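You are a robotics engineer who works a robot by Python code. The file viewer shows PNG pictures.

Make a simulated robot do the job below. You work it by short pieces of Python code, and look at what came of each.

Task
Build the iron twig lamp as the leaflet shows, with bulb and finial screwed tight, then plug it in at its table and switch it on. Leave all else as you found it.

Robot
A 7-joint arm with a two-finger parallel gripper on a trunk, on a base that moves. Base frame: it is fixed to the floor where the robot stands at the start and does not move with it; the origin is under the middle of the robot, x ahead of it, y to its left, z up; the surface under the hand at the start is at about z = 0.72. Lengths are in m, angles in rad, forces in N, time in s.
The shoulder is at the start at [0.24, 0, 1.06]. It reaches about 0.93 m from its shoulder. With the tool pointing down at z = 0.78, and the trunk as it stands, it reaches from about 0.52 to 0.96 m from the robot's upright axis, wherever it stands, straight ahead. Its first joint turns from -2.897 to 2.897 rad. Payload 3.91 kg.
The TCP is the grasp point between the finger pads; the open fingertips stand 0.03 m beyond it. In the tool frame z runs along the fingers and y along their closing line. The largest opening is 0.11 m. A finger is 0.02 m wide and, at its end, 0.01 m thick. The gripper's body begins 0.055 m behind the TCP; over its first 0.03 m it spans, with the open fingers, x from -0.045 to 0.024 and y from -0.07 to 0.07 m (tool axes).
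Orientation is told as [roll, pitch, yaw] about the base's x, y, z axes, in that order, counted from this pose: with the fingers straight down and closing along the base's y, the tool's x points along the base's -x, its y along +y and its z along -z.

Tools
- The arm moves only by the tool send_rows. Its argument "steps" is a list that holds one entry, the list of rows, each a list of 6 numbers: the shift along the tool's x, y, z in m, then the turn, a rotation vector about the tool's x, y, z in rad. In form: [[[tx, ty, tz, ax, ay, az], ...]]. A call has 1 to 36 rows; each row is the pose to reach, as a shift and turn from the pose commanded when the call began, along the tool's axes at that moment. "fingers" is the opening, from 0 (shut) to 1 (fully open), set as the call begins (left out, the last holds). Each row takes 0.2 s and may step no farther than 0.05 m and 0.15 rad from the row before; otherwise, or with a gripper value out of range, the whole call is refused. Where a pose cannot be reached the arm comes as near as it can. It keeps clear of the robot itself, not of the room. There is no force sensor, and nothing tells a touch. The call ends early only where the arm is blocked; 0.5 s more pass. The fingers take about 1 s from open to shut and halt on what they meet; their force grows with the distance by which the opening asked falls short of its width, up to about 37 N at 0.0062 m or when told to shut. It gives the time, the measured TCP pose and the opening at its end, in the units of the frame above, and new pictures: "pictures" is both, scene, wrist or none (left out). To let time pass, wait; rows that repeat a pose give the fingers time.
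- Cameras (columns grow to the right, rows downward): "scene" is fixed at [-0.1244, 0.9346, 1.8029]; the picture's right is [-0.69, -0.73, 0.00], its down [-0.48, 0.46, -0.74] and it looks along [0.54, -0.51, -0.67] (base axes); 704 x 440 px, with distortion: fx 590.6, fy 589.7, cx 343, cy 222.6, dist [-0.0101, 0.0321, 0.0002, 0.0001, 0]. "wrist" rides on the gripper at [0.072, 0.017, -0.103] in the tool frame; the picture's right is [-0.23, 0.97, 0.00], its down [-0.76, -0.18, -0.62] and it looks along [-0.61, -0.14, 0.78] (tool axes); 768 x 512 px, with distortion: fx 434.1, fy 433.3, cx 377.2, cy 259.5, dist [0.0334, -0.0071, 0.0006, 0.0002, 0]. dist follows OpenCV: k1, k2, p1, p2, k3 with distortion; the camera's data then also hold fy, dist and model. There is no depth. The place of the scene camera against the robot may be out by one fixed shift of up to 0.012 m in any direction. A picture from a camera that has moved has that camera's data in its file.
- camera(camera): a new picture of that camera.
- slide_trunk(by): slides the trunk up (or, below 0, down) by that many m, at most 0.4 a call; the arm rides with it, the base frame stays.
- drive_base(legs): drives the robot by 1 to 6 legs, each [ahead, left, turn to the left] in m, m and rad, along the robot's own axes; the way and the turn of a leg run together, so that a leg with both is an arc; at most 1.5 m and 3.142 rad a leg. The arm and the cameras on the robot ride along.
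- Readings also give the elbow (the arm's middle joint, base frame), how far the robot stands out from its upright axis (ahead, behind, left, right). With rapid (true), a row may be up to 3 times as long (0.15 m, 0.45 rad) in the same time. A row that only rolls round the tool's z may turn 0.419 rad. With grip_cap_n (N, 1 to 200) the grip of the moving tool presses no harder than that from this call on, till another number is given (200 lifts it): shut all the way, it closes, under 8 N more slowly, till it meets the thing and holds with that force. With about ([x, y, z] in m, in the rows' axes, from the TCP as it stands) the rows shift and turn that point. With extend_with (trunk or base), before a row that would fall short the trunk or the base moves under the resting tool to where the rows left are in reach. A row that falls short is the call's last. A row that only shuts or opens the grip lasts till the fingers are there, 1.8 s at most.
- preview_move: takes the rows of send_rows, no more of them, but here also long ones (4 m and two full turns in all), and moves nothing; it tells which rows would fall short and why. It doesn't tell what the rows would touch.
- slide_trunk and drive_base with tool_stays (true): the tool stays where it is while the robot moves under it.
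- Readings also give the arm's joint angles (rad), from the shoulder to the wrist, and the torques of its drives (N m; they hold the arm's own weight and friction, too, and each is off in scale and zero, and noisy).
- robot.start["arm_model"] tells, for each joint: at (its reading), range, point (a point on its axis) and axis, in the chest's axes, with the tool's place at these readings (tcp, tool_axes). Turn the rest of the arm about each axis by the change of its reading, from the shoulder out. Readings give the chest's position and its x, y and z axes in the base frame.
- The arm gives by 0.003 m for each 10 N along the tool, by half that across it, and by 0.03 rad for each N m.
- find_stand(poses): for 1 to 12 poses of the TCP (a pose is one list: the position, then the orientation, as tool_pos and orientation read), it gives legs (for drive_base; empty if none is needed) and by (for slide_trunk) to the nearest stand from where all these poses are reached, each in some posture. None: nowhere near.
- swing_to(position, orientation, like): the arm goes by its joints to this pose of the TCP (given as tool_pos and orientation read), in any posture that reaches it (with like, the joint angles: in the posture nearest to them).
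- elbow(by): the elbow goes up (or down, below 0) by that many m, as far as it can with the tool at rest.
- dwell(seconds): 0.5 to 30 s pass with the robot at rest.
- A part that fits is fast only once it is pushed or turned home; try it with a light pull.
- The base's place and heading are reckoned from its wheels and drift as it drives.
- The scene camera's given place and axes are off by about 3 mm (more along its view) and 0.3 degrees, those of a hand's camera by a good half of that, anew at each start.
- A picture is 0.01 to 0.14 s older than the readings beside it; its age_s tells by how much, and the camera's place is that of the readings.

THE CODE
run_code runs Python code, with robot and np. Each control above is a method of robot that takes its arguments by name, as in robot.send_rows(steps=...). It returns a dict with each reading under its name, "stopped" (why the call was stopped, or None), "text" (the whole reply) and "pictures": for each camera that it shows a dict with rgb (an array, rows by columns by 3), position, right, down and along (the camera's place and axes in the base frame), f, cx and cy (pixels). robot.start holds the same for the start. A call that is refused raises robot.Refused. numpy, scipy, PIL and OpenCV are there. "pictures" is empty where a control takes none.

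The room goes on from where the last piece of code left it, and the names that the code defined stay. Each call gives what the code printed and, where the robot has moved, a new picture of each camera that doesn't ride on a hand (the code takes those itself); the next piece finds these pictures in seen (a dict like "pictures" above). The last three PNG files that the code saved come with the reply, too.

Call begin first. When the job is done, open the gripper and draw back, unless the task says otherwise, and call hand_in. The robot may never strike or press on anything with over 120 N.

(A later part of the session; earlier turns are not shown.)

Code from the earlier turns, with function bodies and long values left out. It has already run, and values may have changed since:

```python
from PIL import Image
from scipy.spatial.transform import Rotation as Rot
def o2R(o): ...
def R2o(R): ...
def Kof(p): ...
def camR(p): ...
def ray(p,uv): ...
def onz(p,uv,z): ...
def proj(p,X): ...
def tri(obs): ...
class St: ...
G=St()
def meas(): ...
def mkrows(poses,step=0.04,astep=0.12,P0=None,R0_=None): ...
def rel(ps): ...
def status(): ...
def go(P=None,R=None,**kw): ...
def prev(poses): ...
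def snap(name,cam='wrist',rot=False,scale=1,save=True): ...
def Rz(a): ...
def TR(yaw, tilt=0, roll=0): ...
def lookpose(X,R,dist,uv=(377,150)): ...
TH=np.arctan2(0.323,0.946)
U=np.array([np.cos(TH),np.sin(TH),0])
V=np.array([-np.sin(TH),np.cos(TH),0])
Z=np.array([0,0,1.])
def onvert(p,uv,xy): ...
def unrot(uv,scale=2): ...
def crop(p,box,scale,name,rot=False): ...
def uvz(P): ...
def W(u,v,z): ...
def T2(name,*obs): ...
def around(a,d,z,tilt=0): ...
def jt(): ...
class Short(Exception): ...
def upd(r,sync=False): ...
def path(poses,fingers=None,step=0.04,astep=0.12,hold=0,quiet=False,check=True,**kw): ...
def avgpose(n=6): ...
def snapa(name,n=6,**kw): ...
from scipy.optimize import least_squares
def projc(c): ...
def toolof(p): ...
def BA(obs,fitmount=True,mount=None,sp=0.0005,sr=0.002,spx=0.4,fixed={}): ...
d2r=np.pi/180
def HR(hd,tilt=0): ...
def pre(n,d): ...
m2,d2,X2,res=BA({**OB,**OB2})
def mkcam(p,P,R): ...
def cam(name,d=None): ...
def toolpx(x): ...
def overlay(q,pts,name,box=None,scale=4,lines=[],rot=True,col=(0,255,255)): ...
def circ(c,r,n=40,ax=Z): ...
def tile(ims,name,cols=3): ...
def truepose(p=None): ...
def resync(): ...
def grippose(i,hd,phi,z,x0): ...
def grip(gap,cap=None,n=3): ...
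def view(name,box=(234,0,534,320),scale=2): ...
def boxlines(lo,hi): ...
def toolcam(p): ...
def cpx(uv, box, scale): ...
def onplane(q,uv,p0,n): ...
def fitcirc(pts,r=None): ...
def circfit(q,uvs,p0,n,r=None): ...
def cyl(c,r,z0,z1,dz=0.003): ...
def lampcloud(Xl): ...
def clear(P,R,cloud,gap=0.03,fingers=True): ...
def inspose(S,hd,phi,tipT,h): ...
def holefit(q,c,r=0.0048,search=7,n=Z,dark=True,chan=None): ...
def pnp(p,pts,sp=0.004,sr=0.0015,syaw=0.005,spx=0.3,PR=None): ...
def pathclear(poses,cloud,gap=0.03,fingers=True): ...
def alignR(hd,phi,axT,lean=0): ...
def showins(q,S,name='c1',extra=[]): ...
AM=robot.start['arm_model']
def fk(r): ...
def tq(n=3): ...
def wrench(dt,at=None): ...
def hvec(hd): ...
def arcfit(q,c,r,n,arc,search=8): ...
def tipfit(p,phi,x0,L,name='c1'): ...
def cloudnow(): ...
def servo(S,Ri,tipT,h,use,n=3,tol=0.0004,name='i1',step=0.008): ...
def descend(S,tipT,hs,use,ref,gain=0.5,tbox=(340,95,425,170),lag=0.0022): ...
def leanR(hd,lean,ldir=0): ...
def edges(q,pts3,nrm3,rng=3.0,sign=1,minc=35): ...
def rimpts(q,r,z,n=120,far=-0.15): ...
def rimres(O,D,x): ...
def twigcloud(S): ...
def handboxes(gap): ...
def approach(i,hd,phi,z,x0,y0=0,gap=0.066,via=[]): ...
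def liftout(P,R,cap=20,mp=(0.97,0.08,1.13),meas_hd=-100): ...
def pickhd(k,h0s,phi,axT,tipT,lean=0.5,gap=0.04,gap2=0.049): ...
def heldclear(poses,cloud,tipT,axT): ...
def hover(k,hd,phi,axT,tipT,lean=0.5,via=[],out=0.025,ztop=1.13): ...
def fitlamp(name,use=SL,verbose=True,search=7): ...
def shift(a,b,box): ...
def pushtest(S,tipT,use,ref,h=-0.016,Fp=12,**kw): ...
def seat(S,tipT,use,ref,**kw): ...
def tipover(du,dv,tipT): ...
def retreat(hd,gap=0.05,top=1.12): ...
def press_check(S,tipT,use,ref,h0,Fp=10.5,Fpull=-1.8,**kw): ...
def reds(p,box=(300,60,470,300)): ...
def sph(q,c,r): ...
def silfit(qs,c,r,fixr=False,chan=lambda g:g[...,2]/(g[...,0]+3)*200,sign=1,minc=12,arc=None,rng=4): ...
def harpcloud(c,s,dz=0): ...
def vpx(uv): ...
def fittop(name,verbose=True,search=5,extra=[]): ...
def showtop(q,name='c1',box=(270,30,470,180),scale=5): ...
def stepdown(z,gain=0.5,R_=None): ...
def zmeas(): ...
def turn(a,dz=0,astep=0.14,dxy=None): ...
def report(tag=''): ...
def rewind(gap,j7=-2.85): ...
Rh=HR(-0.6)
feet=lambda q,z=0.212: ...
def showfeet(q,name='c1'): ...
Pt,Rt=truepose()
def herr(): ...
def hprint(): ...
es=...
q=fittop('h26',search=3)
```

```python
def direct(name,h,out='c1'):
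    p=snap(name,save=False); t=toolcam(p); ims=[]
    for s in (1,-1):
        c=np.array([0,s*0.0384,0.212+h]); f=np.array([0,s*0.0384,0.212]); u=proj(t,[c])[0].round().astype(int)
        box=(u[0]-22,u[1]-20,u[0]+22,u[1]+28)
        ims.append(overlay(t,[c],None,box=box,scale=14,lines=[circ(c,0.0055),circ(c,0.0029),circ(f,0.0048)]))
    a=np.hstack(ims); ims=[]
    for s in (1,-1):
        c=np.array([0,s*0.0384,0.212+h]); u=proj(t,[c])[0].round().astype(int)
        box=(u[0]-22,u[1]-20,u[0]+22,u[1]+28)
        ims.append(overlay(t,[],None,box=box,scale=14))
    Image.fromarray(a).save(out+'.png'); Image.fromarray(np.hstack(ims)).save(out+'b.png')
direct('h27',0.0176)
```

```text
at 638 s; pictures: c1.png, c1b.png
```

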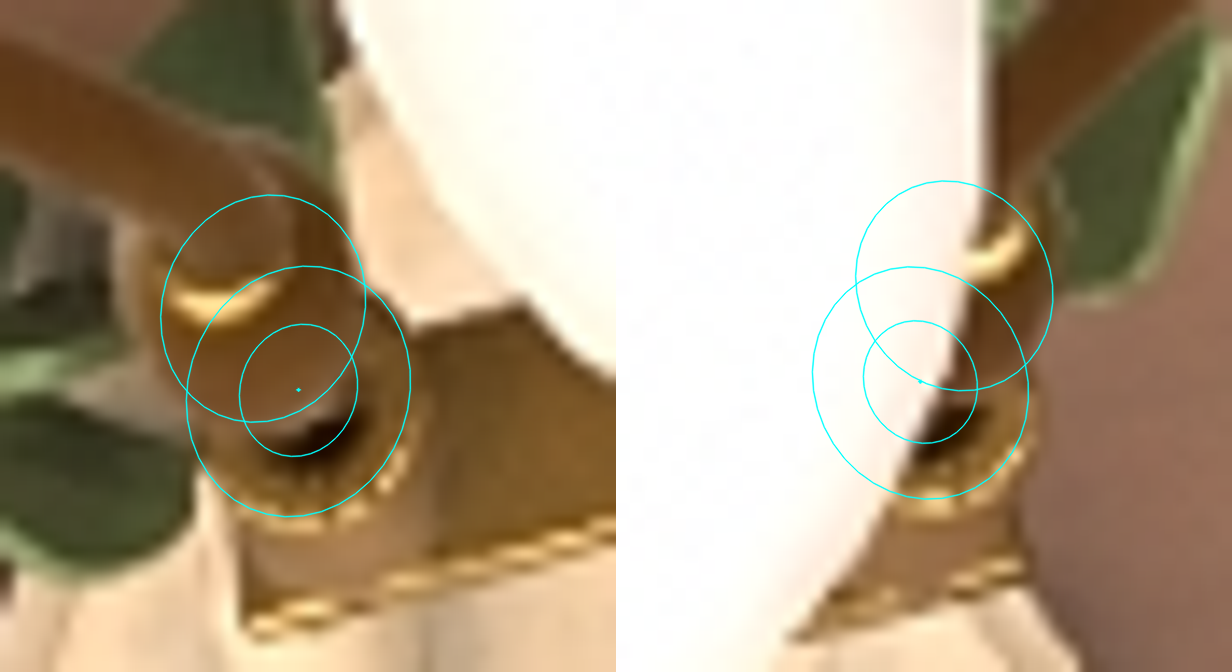

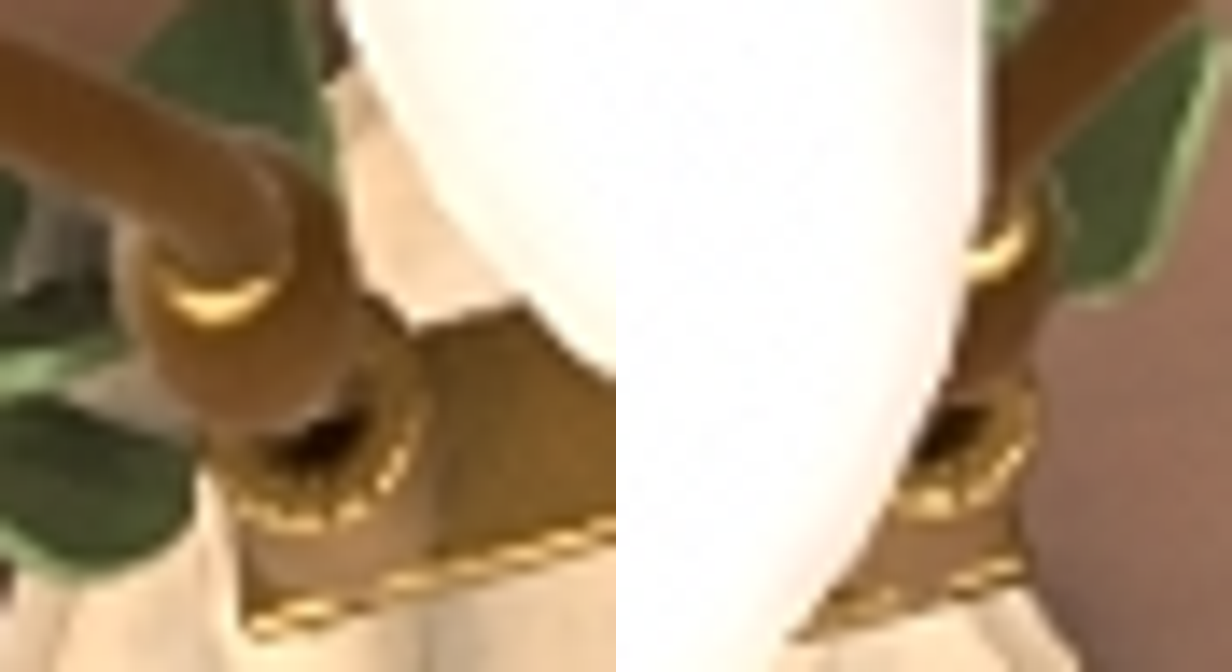

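```python
go(G.P+W(-0.0004,-0.0006,-0.0025),quiet=True,hold=1); es=hprint()
direct('h28',0.013+np.mean(es,0)[2])
```

```text
cmdz 1.2345 z 1.2351 L [-0.2 -0.2  2.3] R [-0.5  0.2  2.3] F [-0.71  0.11 -0.3   0.01 -0.13 -0.03] gap 0.0046
at 639 s; pictures: scene, c1.png, c1b.png
```

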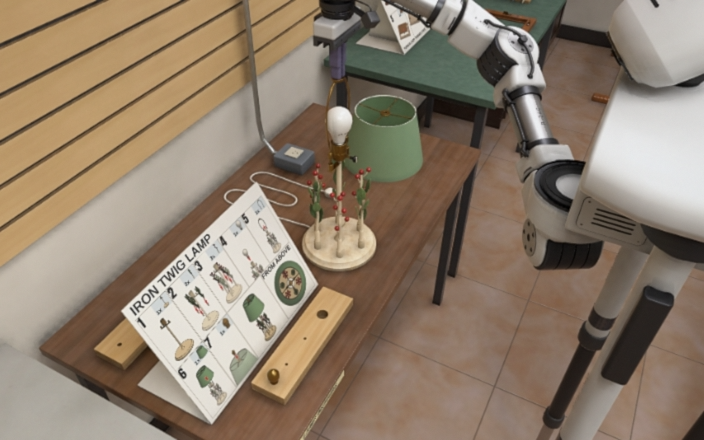

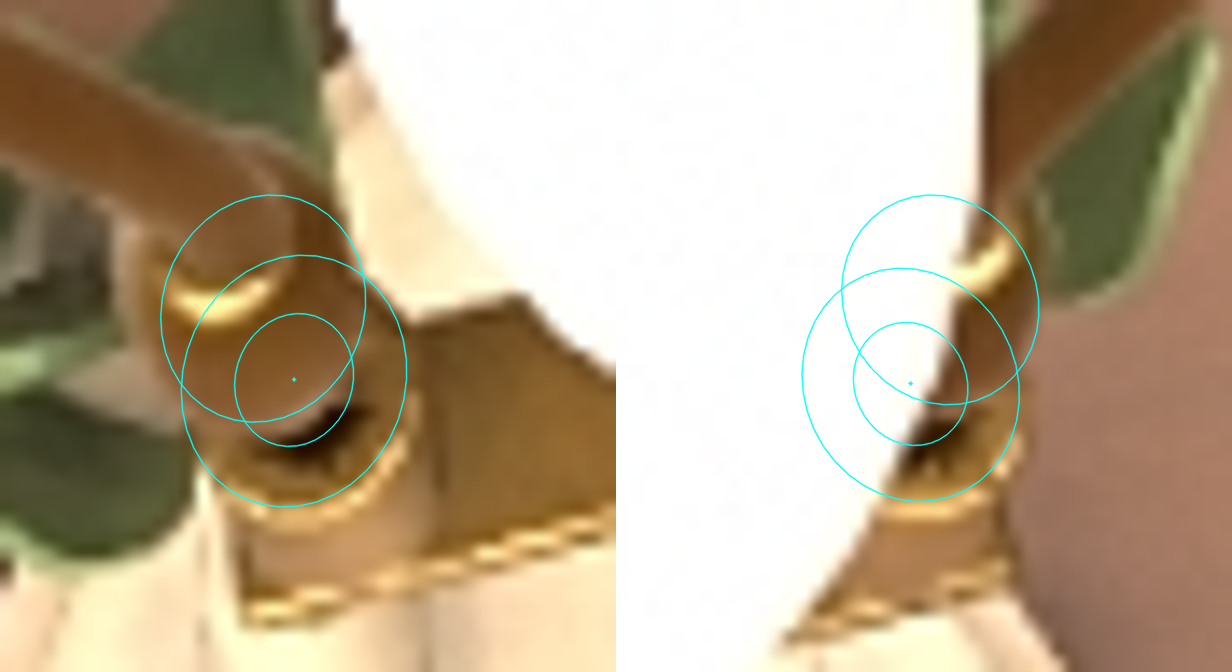

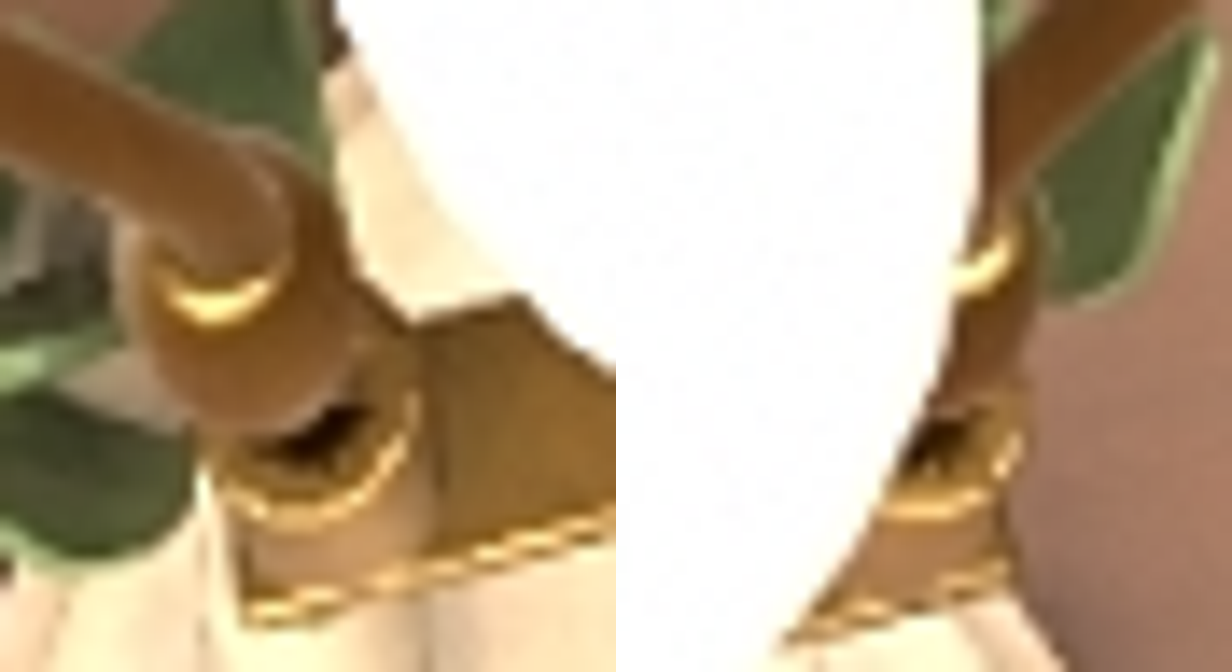

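```python
go(G.P+W(-0.0003,-0.0004,-0.002),quiet=True,hold=1); es=hprint()
for i in range(3):
    go(G.P-Z*0.002,quiet=True,hold=1); es=hprint()
    if wrench(tq(1)-G.t0)[2]>5: break
direct('h29',0.013+np.mean(es,0)[2])
```

```text
cmdz 1.2325 z 1.2331 L [-0.5 -0.1  0.3] R [-0.7  0.3  0.2] F [-0.88  0.16 -0.65 -0.01 -0.17 -0.02] gap 0.0046
cmdz 1.2305 z 1.2311 L [-1.2 -1.5 -1.7] R [-1.4 -1.1 -1.8] F [ 0.45 -0.42 -0.16  0.1   0.11 -0.02] gap 0.0046
cmdz 1.2285 z 1.2288 L [-0.9 -0.5 -4. ] R [-1.1 -0.1 -4. ] F [ 0.13  0.03 -0.22 -0.02  0.03 -0.  ] gap 0.0046
cmdz 1.2265 z 1.2267 L [-0.6 -0.8 -6.1] R [-0.7 -0.5 -6.1] F [-0.48  0.17 -0.69 -0.02 -0.11 -0.01] gap 0.0046
at 645 s; pictures: scene, c1.png, c1b.png
```

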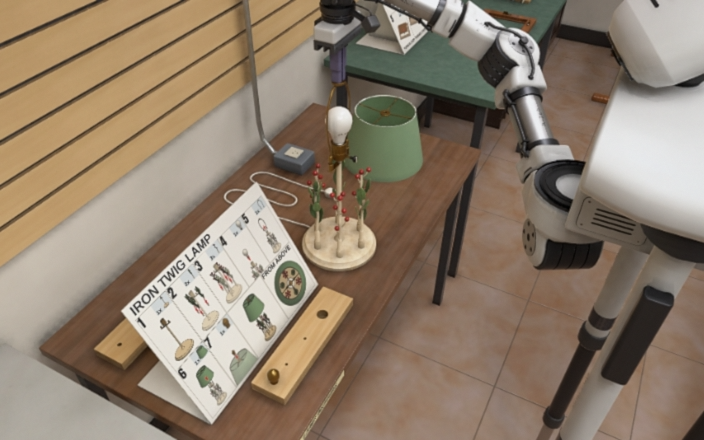

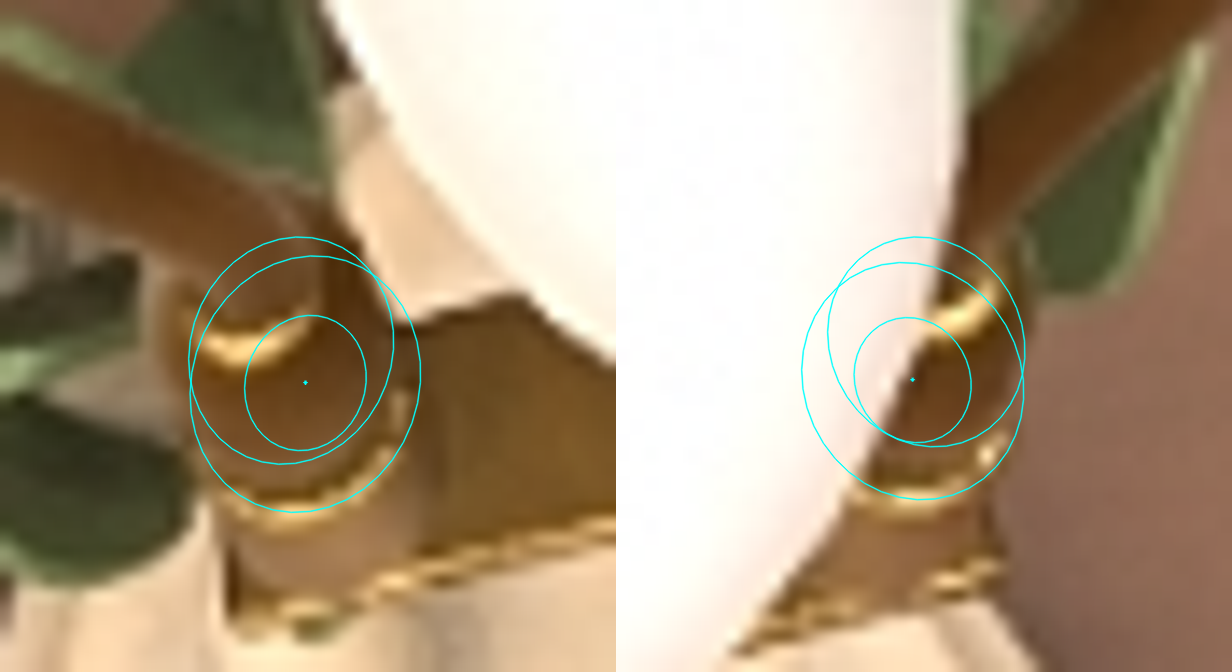

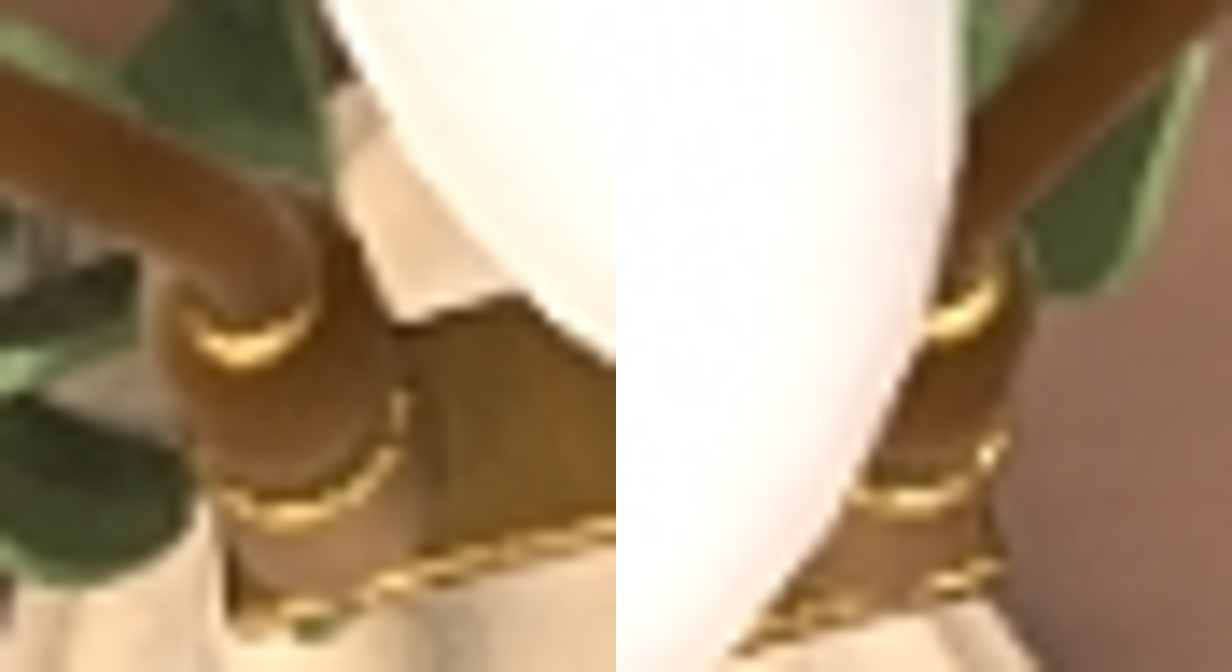

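```python
for i in range(10):
    go(G.P-Z*0.0015,quiet=True,hold=1); es=hprint()
    if wrench(tq(1)-G.t0)[2]>11: break
direct('h30',0.013+np.mean(es,0)[2])
```

```text
cmdz 1.2250 z 1.2254 L [-0.5  0.1 -7.4] R [-0.7  0.5 -7.4] F [-0.59  0.1  -0.55 -0.01 -0.13 -0.01] gap 0.0046
cmdz 1.2235 z 1.2238 L [-0.3 -0.  -9. ] R [-0.5  0.3 -9. ] F [ 0.16 -0.06  0.17  0.03  0.07 -0.02] gap 0.0046
cmdz 1.2220 z 1.2226 L [ -1.   -0.9 -10.2] R [ -1.2  -0.5 -10.2] F [ 0.22 -0.13 -0.    0.02  0.08 -0.01] gap 0.0046
cmdz 1.2205 z 1.2210 L [ -1.8  -0.7 -11.8] R [ -2.   -0.3 -11.8] F [-3.45  0.45 -1.32 -0.07 -0.32  0.01] gap 0.0046
cmdz 1.2190 z 1.2210 L [ -1.7  -0.7 -11.8] R [ -1.9  -0.3 -11.8] F [-1.29  0.    3.09 -0.04 -0.14 -0.02] gap 0.0046
cmdz 1.2175 z 1.2210 L [ -1.7  -0.7 -11.8] R [ -1.9  -0.3 -11.8] F [-0.12 -1.28  6.48  0.08  0.2  -0.  ] gap 0.0046
cmdz 1.2160 z 1.2216 L [ -1.8  -1.8 -11.3] R [ -2.   -1.4 -11.1] F [ 1.14 -1.98 11.75  0.08  0.32 -0.01] gap 0.0046
at 655 s; pictures: scene, c1.png, c1b.png
```

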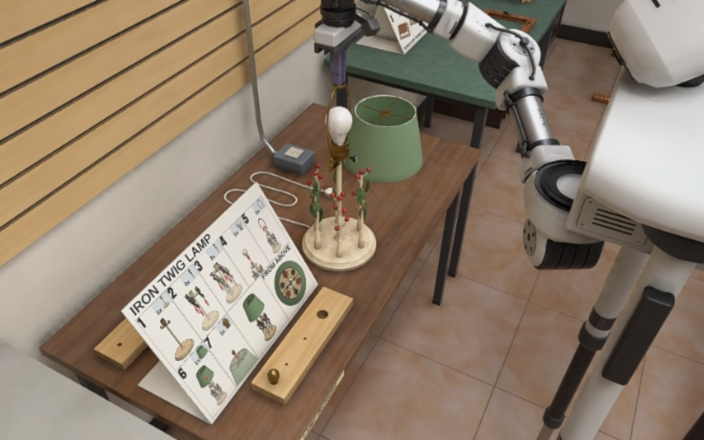

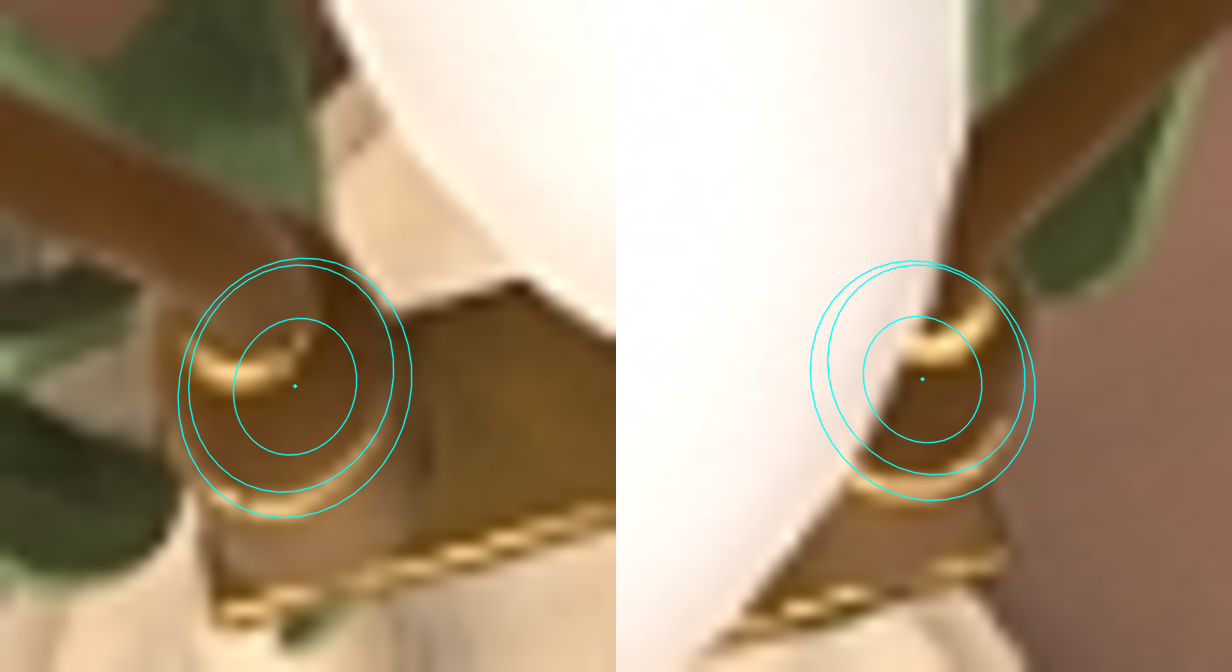

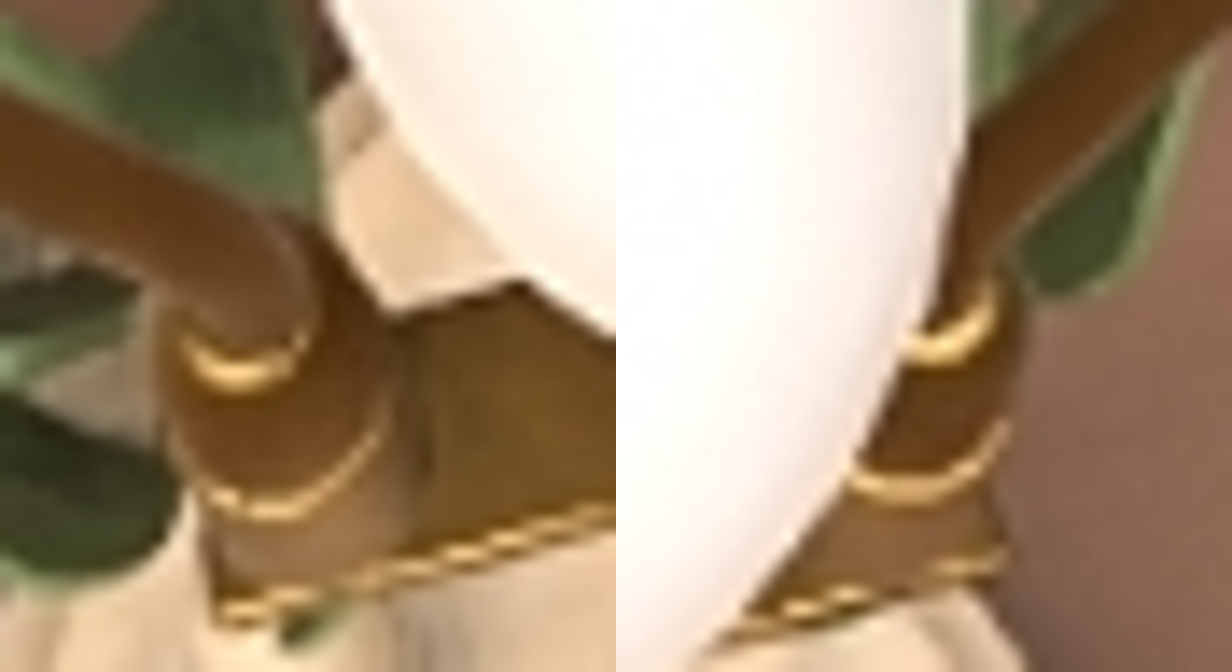

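```python
for i in range(2):
    go(G.P-Z*0.0012,quiet=True,hold=1); es=hprint()
go(np.r_[G.P[:2],1.2195],step=0.002,quiet=True,hold=1); es=hprint()
for z in (1.2207,1.2215,1.2222):
    go(np.r_[G.P[:2],z],step=0.002,quiet=True,hold=1); es=hprint()
```

```text
cmdz 1.2148 z 1.2216 L [ -1.5  -1.6 -11.3] R [ -1.8  -1.2 -11.2] F [ 1.49 -2.38 14.45  0.11  0.35 -0.01] gap 0.0046
cmdz 1.2136 z 1.2206 L [ -0.9  -1.1 -12.2] R [ -1.2  -0.8 -12.1] F [ 2.61 -2.88 17.24  0.19  0.51 -0.01] gap 0.0046
cmdz 1.2195 z 1.2207 L [ -1.2  -0.9 -12.1] R [ -1.5  -0.5 -12.1] F [-1.86 -0.98  3.05  0.02 -0.05 -0.02] gap 0.0046
cmdz 1.2207 z 1.2210 L [ -1.   -0.7 -11.8] R [ -1.2  -0.3 -11.8] F [-2.89 -0.51  0.25 -0.01 -0.21 -0.02] gap 0.0046
cmdz 1.2215 z 1.2210 L [ -1.1  -0.7 -11.8] R [ -1.4  -0.3 -11.9] F [-3.78 -0.09 -2.35 -0.06 -0.32 -0.01] gap 0.0046
cmdz 1.2222 z 1.2212 L [ -1.9  -0.1 -11.5] R [ -2.2   0.3 -11.7] F [-4.33  0.51 -5.08 -0.13 -0.38 -0.  ] gap 0.0046
at 662 s; pictures: scene
```

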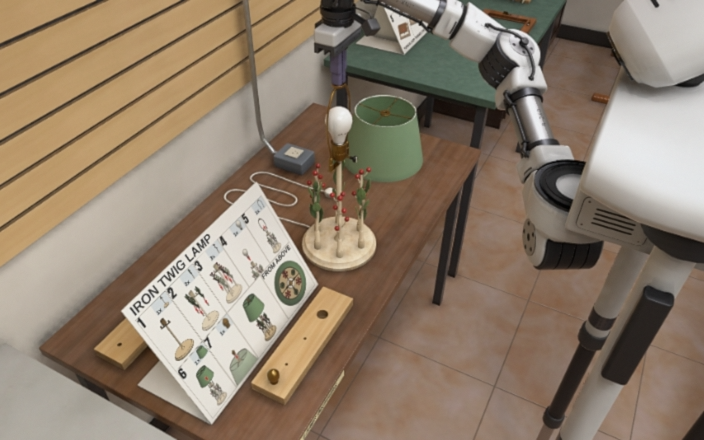

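```python
go(np.r_[(G.P-U*0.0003)[:2],1.216],step=0.002,quiet=True,hold=1); es=hprint()
go(np.r_[G.P[:2],1.2198],step=0.002,quiet=True,hold=1); es=hprint()
pA=snap('h31',save=False); G.harpP=herr()[1].copy(); print(uvz(G.harpP))
go(G.P+Z*0.0005,fingers=0.02/0.11,hold=4,quiet=True); print(G.r['finger_gap'])
es=hprint()
go(G.P+Z*0.03,step=0.01); jt()
p=snap('h32',rot=True,scale=1.5)
```

```text
cmdz 1.2160 z 1.2212 L [ -1.7  -0.1 -11.5] R [ -2.    0.2 -11.7] F [ 1.29 -2.33 11.34  0.14  0.42 -0.02] gap 0.0046
cmdz 1.2198 z 1.2213 L [ -1.8  -0.2 -11.5] R [ -2.1   0.2 -11.6] F [-2.42 -0.65  0.23 -0.01  0.01 -0.01] gap 0.0046
[ 0.7191 -0.0612  1.2213]
0.0195
cmdz 1.2203 z 1.2207 L [ -0.8   0.2 -12. ] R [ -1.1   0.6 -12.1] F [ 0.05 -0.03  0.83 -0.01  0.01 -0.  ] gap 0.0195
t=668.0 pos [0.6979 0.177  1.2519] ori [0.001 0.005 0.315] gap 0.0195 err mm [-2.7  1.7  1.6] aerr [-0.001  0.005 -0.004] stop None
q [ 1.023  1.998 -1.265  1.183 -1.257  1.998 -2.833] elbow uvz [ 0.3975 -0.1201  1.3003] roll room [5.76, -0.175]
at 668 s; pictures: scene, h32.png
```

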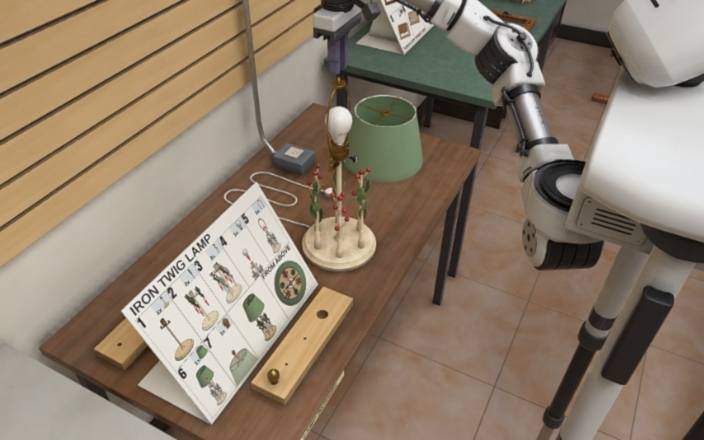

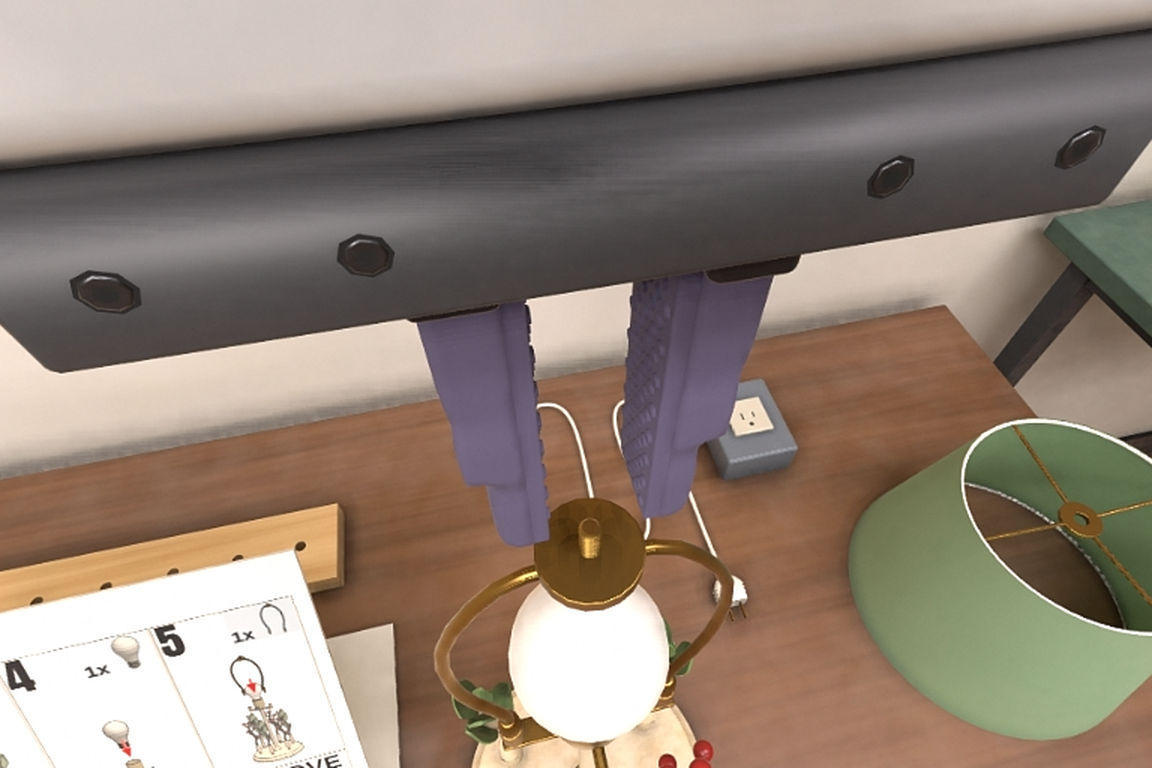

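```python
AMp=np.array(AM['point']);AMa=np.array(AM['axis']);AMa/=np.linalg.norm(AMa,axis=1)[:,None];AMr=np.array(AM['range']);AMt=np.array(AM['tool_axes']).T
def fkq(q,c,Rc):
    qq=np.array(q)-np.array(AM['at']); Rm=np.eye(3); t=np.zeros(3); pts=[]
    for i in range(7):
        p=Rm@AMp[i]+t; a=Rm@AMa[i]; pts.append(p)
        Q=Rot.from_rotvec(a*qq[i]).as_matrix(); Rm=Q@Rm; t=Q@(t-p)+p
    return np.array(pts)@Rc.T+c,Rc@(Rm@np.array(AM['tcp'])+t)+c,Rc@Rm@AMt
def chest(u,v,z,hd=0): return W(u,v,z)+0.139*hvec(hd)*np.linalg.norm([1]),Rz(TH+hd*d2r)
print(uvz(np.array(G.r['chest position'])),uvz(np.r_[G.r['robot x, y, heading'][:2],0]),G.r['chest axes'],hvec(0))
def ik(P,R,c,Rc,q0,marg=0.03,wq=0.002):
    def f(q):
        pts,p,r=fkq(q,c,Rc); return np.r_[p-P,0.3*Rot.from_matrix(r@R.T).as_rotvec(),wq*(q-q0)]
    s=least_squares(f,np.clip(q0,AMr[:,0]+marg+1e-3,AMr[:,1]-marg-1e-3),bounds=(AMr[:,0]+marg,AMr[:,1]-marg))
    return s.x,np.linalg.norm(s.fun[:6]),fkq(s.x,c,Rc)[0]
q0=np.array(G.r['joint angles'])
pts,p_,r_=fkq(q0,np.array(G.r['chest position']),np.array(G.r['chest axes']).T); print(p_,G.r['tool_pos'],Rot.from_matrix(r_@G.R.T).as_rotvec())
for bu,bv in ((-0.04,0.13),(-0.04,-0.06),(-0.04,-0.25),(0.04,-0.06),(0.04,-0.25)):
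    c,Rc=chest(bu,bv,1.165)
    for tilt in (10,20,30,40):
        q_,e,pts=ik(W(0.75,-0.06,1.42),HR(0,tilt),c,Rc,q0)
        print(bu,bv,tilt,q_.round(2),round(e,4),uvz(pts[3]).round(2))
```

```text
[0.1023 0.1362 1.1407] [-0.0438  0.1383  0.    ] [[0.9455, 0.3256, 0.0], [-0.3256, 0.9455, 0.0], [0.0, 0.0, 1.0]] [0.9464 0.3231 0.    ]
[0.699  0.1765 1.2521] [0.6979, 0.177, 1.2519] [-0.0012  0.0045 -0.0004]
-0.04 0.13 10 [ 0.88  2.13 -1.15  0.86 -1.39  1.98 -2.97] 0.0331 [ 0.41 -0.08  1.37]
-0.04 0.13 20 [ 0.86  2.1  -1.    0.87 -1.53  1.98 -2.97] 0.0012 [ 0.42 -0.08  1.36]
-0.04 0.13 30 [ 1.06  2.13 -1.07  1.1  -1.36  1.71 -2.9 ] 0.0 [ 0.37 -0.11  1.37]
-0.04 0.13 40 [ 1.16  2.05 -0.97  1.29 -1.44  1.57 -2.81] 0.0 [ 0.35 -0.14  1.35]
-0.04 -0.06 10 [ 0.65  2.13 -1.1   1.05 -1.35  1.98 -2.56] 0.0357 [ 0.45 -0.21  1.37]
-0.04 -0.06 20 [ 0.64  2.13 -1.03  1.07 -1.47  1.98 -2.56] 0.0018 [ 0.45 -0.21  1.37]
-0.04 -0.06 30 [ 0.77  2.13 -1.01  1.26 -1.48  1.81 -2.49] 0.0 [ 0.43 -0.24  1.37]
-0.04 -0.06 40 [ 0.89  2.13 -1.    1.44 -1.51  1.62 -2.42] 0.0 [ 0.41 -0.27  1.37]
-0.04 -0.25 10 [ 0.21  2.13 -1.17  0.91 -1.46  1.98 -2.33] 0.044 [ 0.5  -0.28  1.37]
-0.04 -0.25 20 [ 0.2   2.13 -1.11  0.96 -1.61  1.98 -2.33] 0.0157 [ 0.5  -0.28  1.37]
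-0.04 -0.25 30 [ 0.26  2.13 -1.08  1.1  -1.69  1.92 -2.28] 0.0 [ 0.49 -0.3   1.37]
-0.04 -0.25 40 [ 0.37  2.13 -1.08  1.29 -1.74  1.79 -2.19] 0.0 [ 0.49 -0.33  1.37]
0.04 -0.06 10 [ 0.87  2.13 -0.97  1.36 -1.18  1.98 -2.38] 0.0344 [ 0.49 -0.27  1.37]
0.04 -0.06 20 [ 0.86  2.13 -0.91  1.4  -1.3   1.98 -2.37] 0.0047 [ 0.49 -0.26  1.38]
0.04 -0.06 30 [ 0.96  2.13 -0.87  1.53 -1.35  1.84 -2.34] 0.0 [ 0.47 -0.28  1.38]
0.04 -0.06 40 [ 1.06  2.12 -0.84  1.68 -1.42  1.68 -2.3 ] 0.0 [ 0.45 -0.3   1.37]
0.04 -0.25 10 [ 0.4   2.13 -1.05  1.26 -1.28  1.98 -2.07] 0.0461 [ 0.56 -0.34  1.37]
0.04 -0.25 20 [ 0.4   2.13 -1.    1.33 -1.43  1.98 -2.07] 0.0255 [ 0.56 -0.34  1.37]
0.04 -0.25 30 [ 0.4   2.13 -0.96  1.4  -1.57  1.98 -2.06] 0.0051 [ 0.56 -0.34  1.37]
0.04 -0.25 40 [ 0.45  2.13 -0.95  1.54 -1.67  1.9  -2.02] 0.0 [ 0.56 -0.35  1.37]
at 668 s; pictures: none, as the robot has not moved
```

```python
grip(0.07)
p=snap('k0',save=False)
go(W(0.68,-0.0607,1.25),HR(0,8),step=0.02,quiet=True); p=snap('k1',save=False); q=fittop('k1b',search=6); print(uvz(q['TP']-truepose()[0])*1000)
r=upd(robot.drive_base(legs=[[0,-0.19,0]])); print(r['robot x, y, heading'],r['stopped']); resync(); print(uvz(G.P))
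p=snap('k2',rot=True,scale=1.5)
go(W(0.72,-0.46,1.08),HR(0,5),step=0.03); jt()
p=snap('k3',rot=True,scale=2)
```

```text
gap asked 0.07 got 0.0696 None
cL [-3.1  0.9] 6.0 0.35 0.7 False
cR [ 4.1 -0.4] 7.3 0.31 -1.7 False
no cups
[ 0.9889 -0.8667  0.0007]
[-0.0164, -0.0694, 0.329] None
[ 0.6787 -0.2509  1.2517]
Traceback (most recent call last):
  File "code113", line 7, in <module>
    go(W(0.72,-0.46,1.08),HR(0,5),step=0.03); jt()
    ~~^^^^^^^^^^^^^^^^^^^^^^^^^^^^^^^^^^^^^^
  File "code3", line 43, in go
    return path([(G.P if P is None else P,G.R if R is None else R)],**kw)
  File "code12", line 18, in path
    if not t.startswith('every row'): raise Short('preview: '+t)
                                      ^^^^^^^^^^^^^^^^^^^^^^^^^^
Short: preview: would fall short: row 6, 7, 8, 9, 10 (row 6: joint 7 at its end (1 is at the shoulder); short by 0.007 m and 0.0 rad; another posture of the arm reaches the last pose; with extend_with the robot looks for a place from which the rows are in reach)
at 673 s; pictures: scene, k2.png
```

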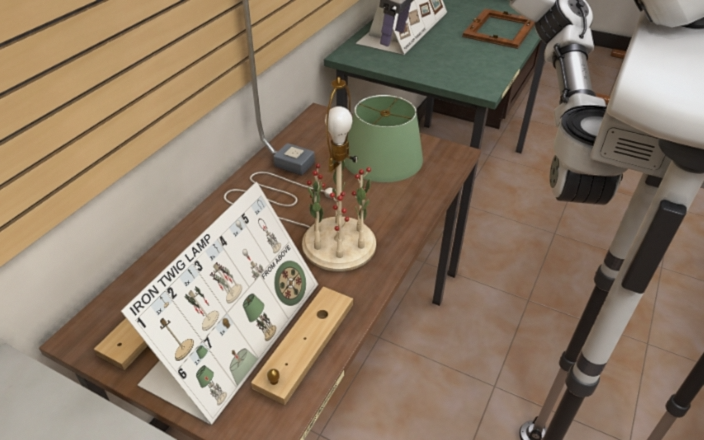

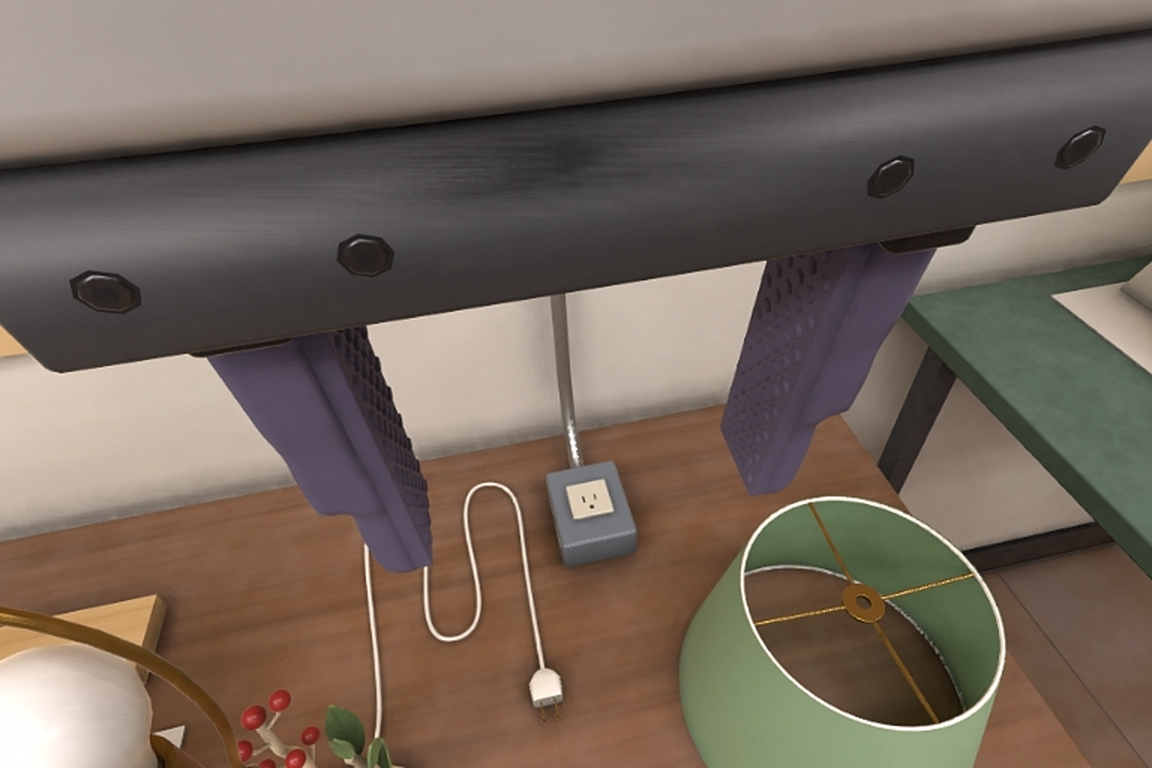

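```python
r=upd(robot.drive_base(legs=[[0,-0.22,0]])); print(r['robot x, y, heading'],r['stopped']); resync(); print(uvz(G.P))
p=snap('k3',save=False)
go(W(0.73,-0.46,1.05),HR(0,5),step=0.03); jt()
p=snap('k4',rot=True,scale=2)
go(W(0.77,-0.40,0.99),HR(-25,5),step=0.03); jt()
p=snap('k5',rot=True,scale=2)
go(W(0.75,-0.49,0.98),HR(0,20),step=0.03); jt()
p=snap('k6',rot=True,scale=2)
```

```text
[0.0562, -0.2702, 0.331] None
[ 0.6789 -0.4727  1.2503]
t=677.1 pos [ 0.8367 -0.1988  1.0506] ori [-0.002 -0.09   0.327] gap 0.0696 err mm [-2.8  0.6  0.6] aerr [-0.001 -0.003 -0.002] stop None
q [ 1.159  1.71  -1.412  1.604 -1.468  1.644 -2.672] elbow uvz [ 0.3769 -0.5889  1.1967] roll room [5.76, -0.175]
t=678.4 pos [ 0.8564 -0.1309  0.9911] ori [-0.002 -0.085 -0.11 ] gap 0.0696 err mm [-1.5 -1.2  1.1] aerr [-0.002  0.002 -0.003] stop None
q [ 0.984  1.667 -1.529  1.543 -1.548  1.571 -2.14 ] elbow uvz [ 0.4296 -0.5567  1.1743] roll room [5.061, -0.698]
t=679.8 pos [ 0.8673 -0.222   0.9818] ori [-0.002 -0.349  0.332] gap 0.0696 err mm [-0.8 -0.6  1.8] aerr [-0.002 -0.001  0.002] stop None
q [ 1.285  1.597 -1.508  1.723 -1.688  1.314 -2.688] elbow uvz [ 0.3427 -0.61    1.1518] roll room [5.934, -0.175]
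at 680 s; pictures: scene, k4.png, k5.png, k6.png
```

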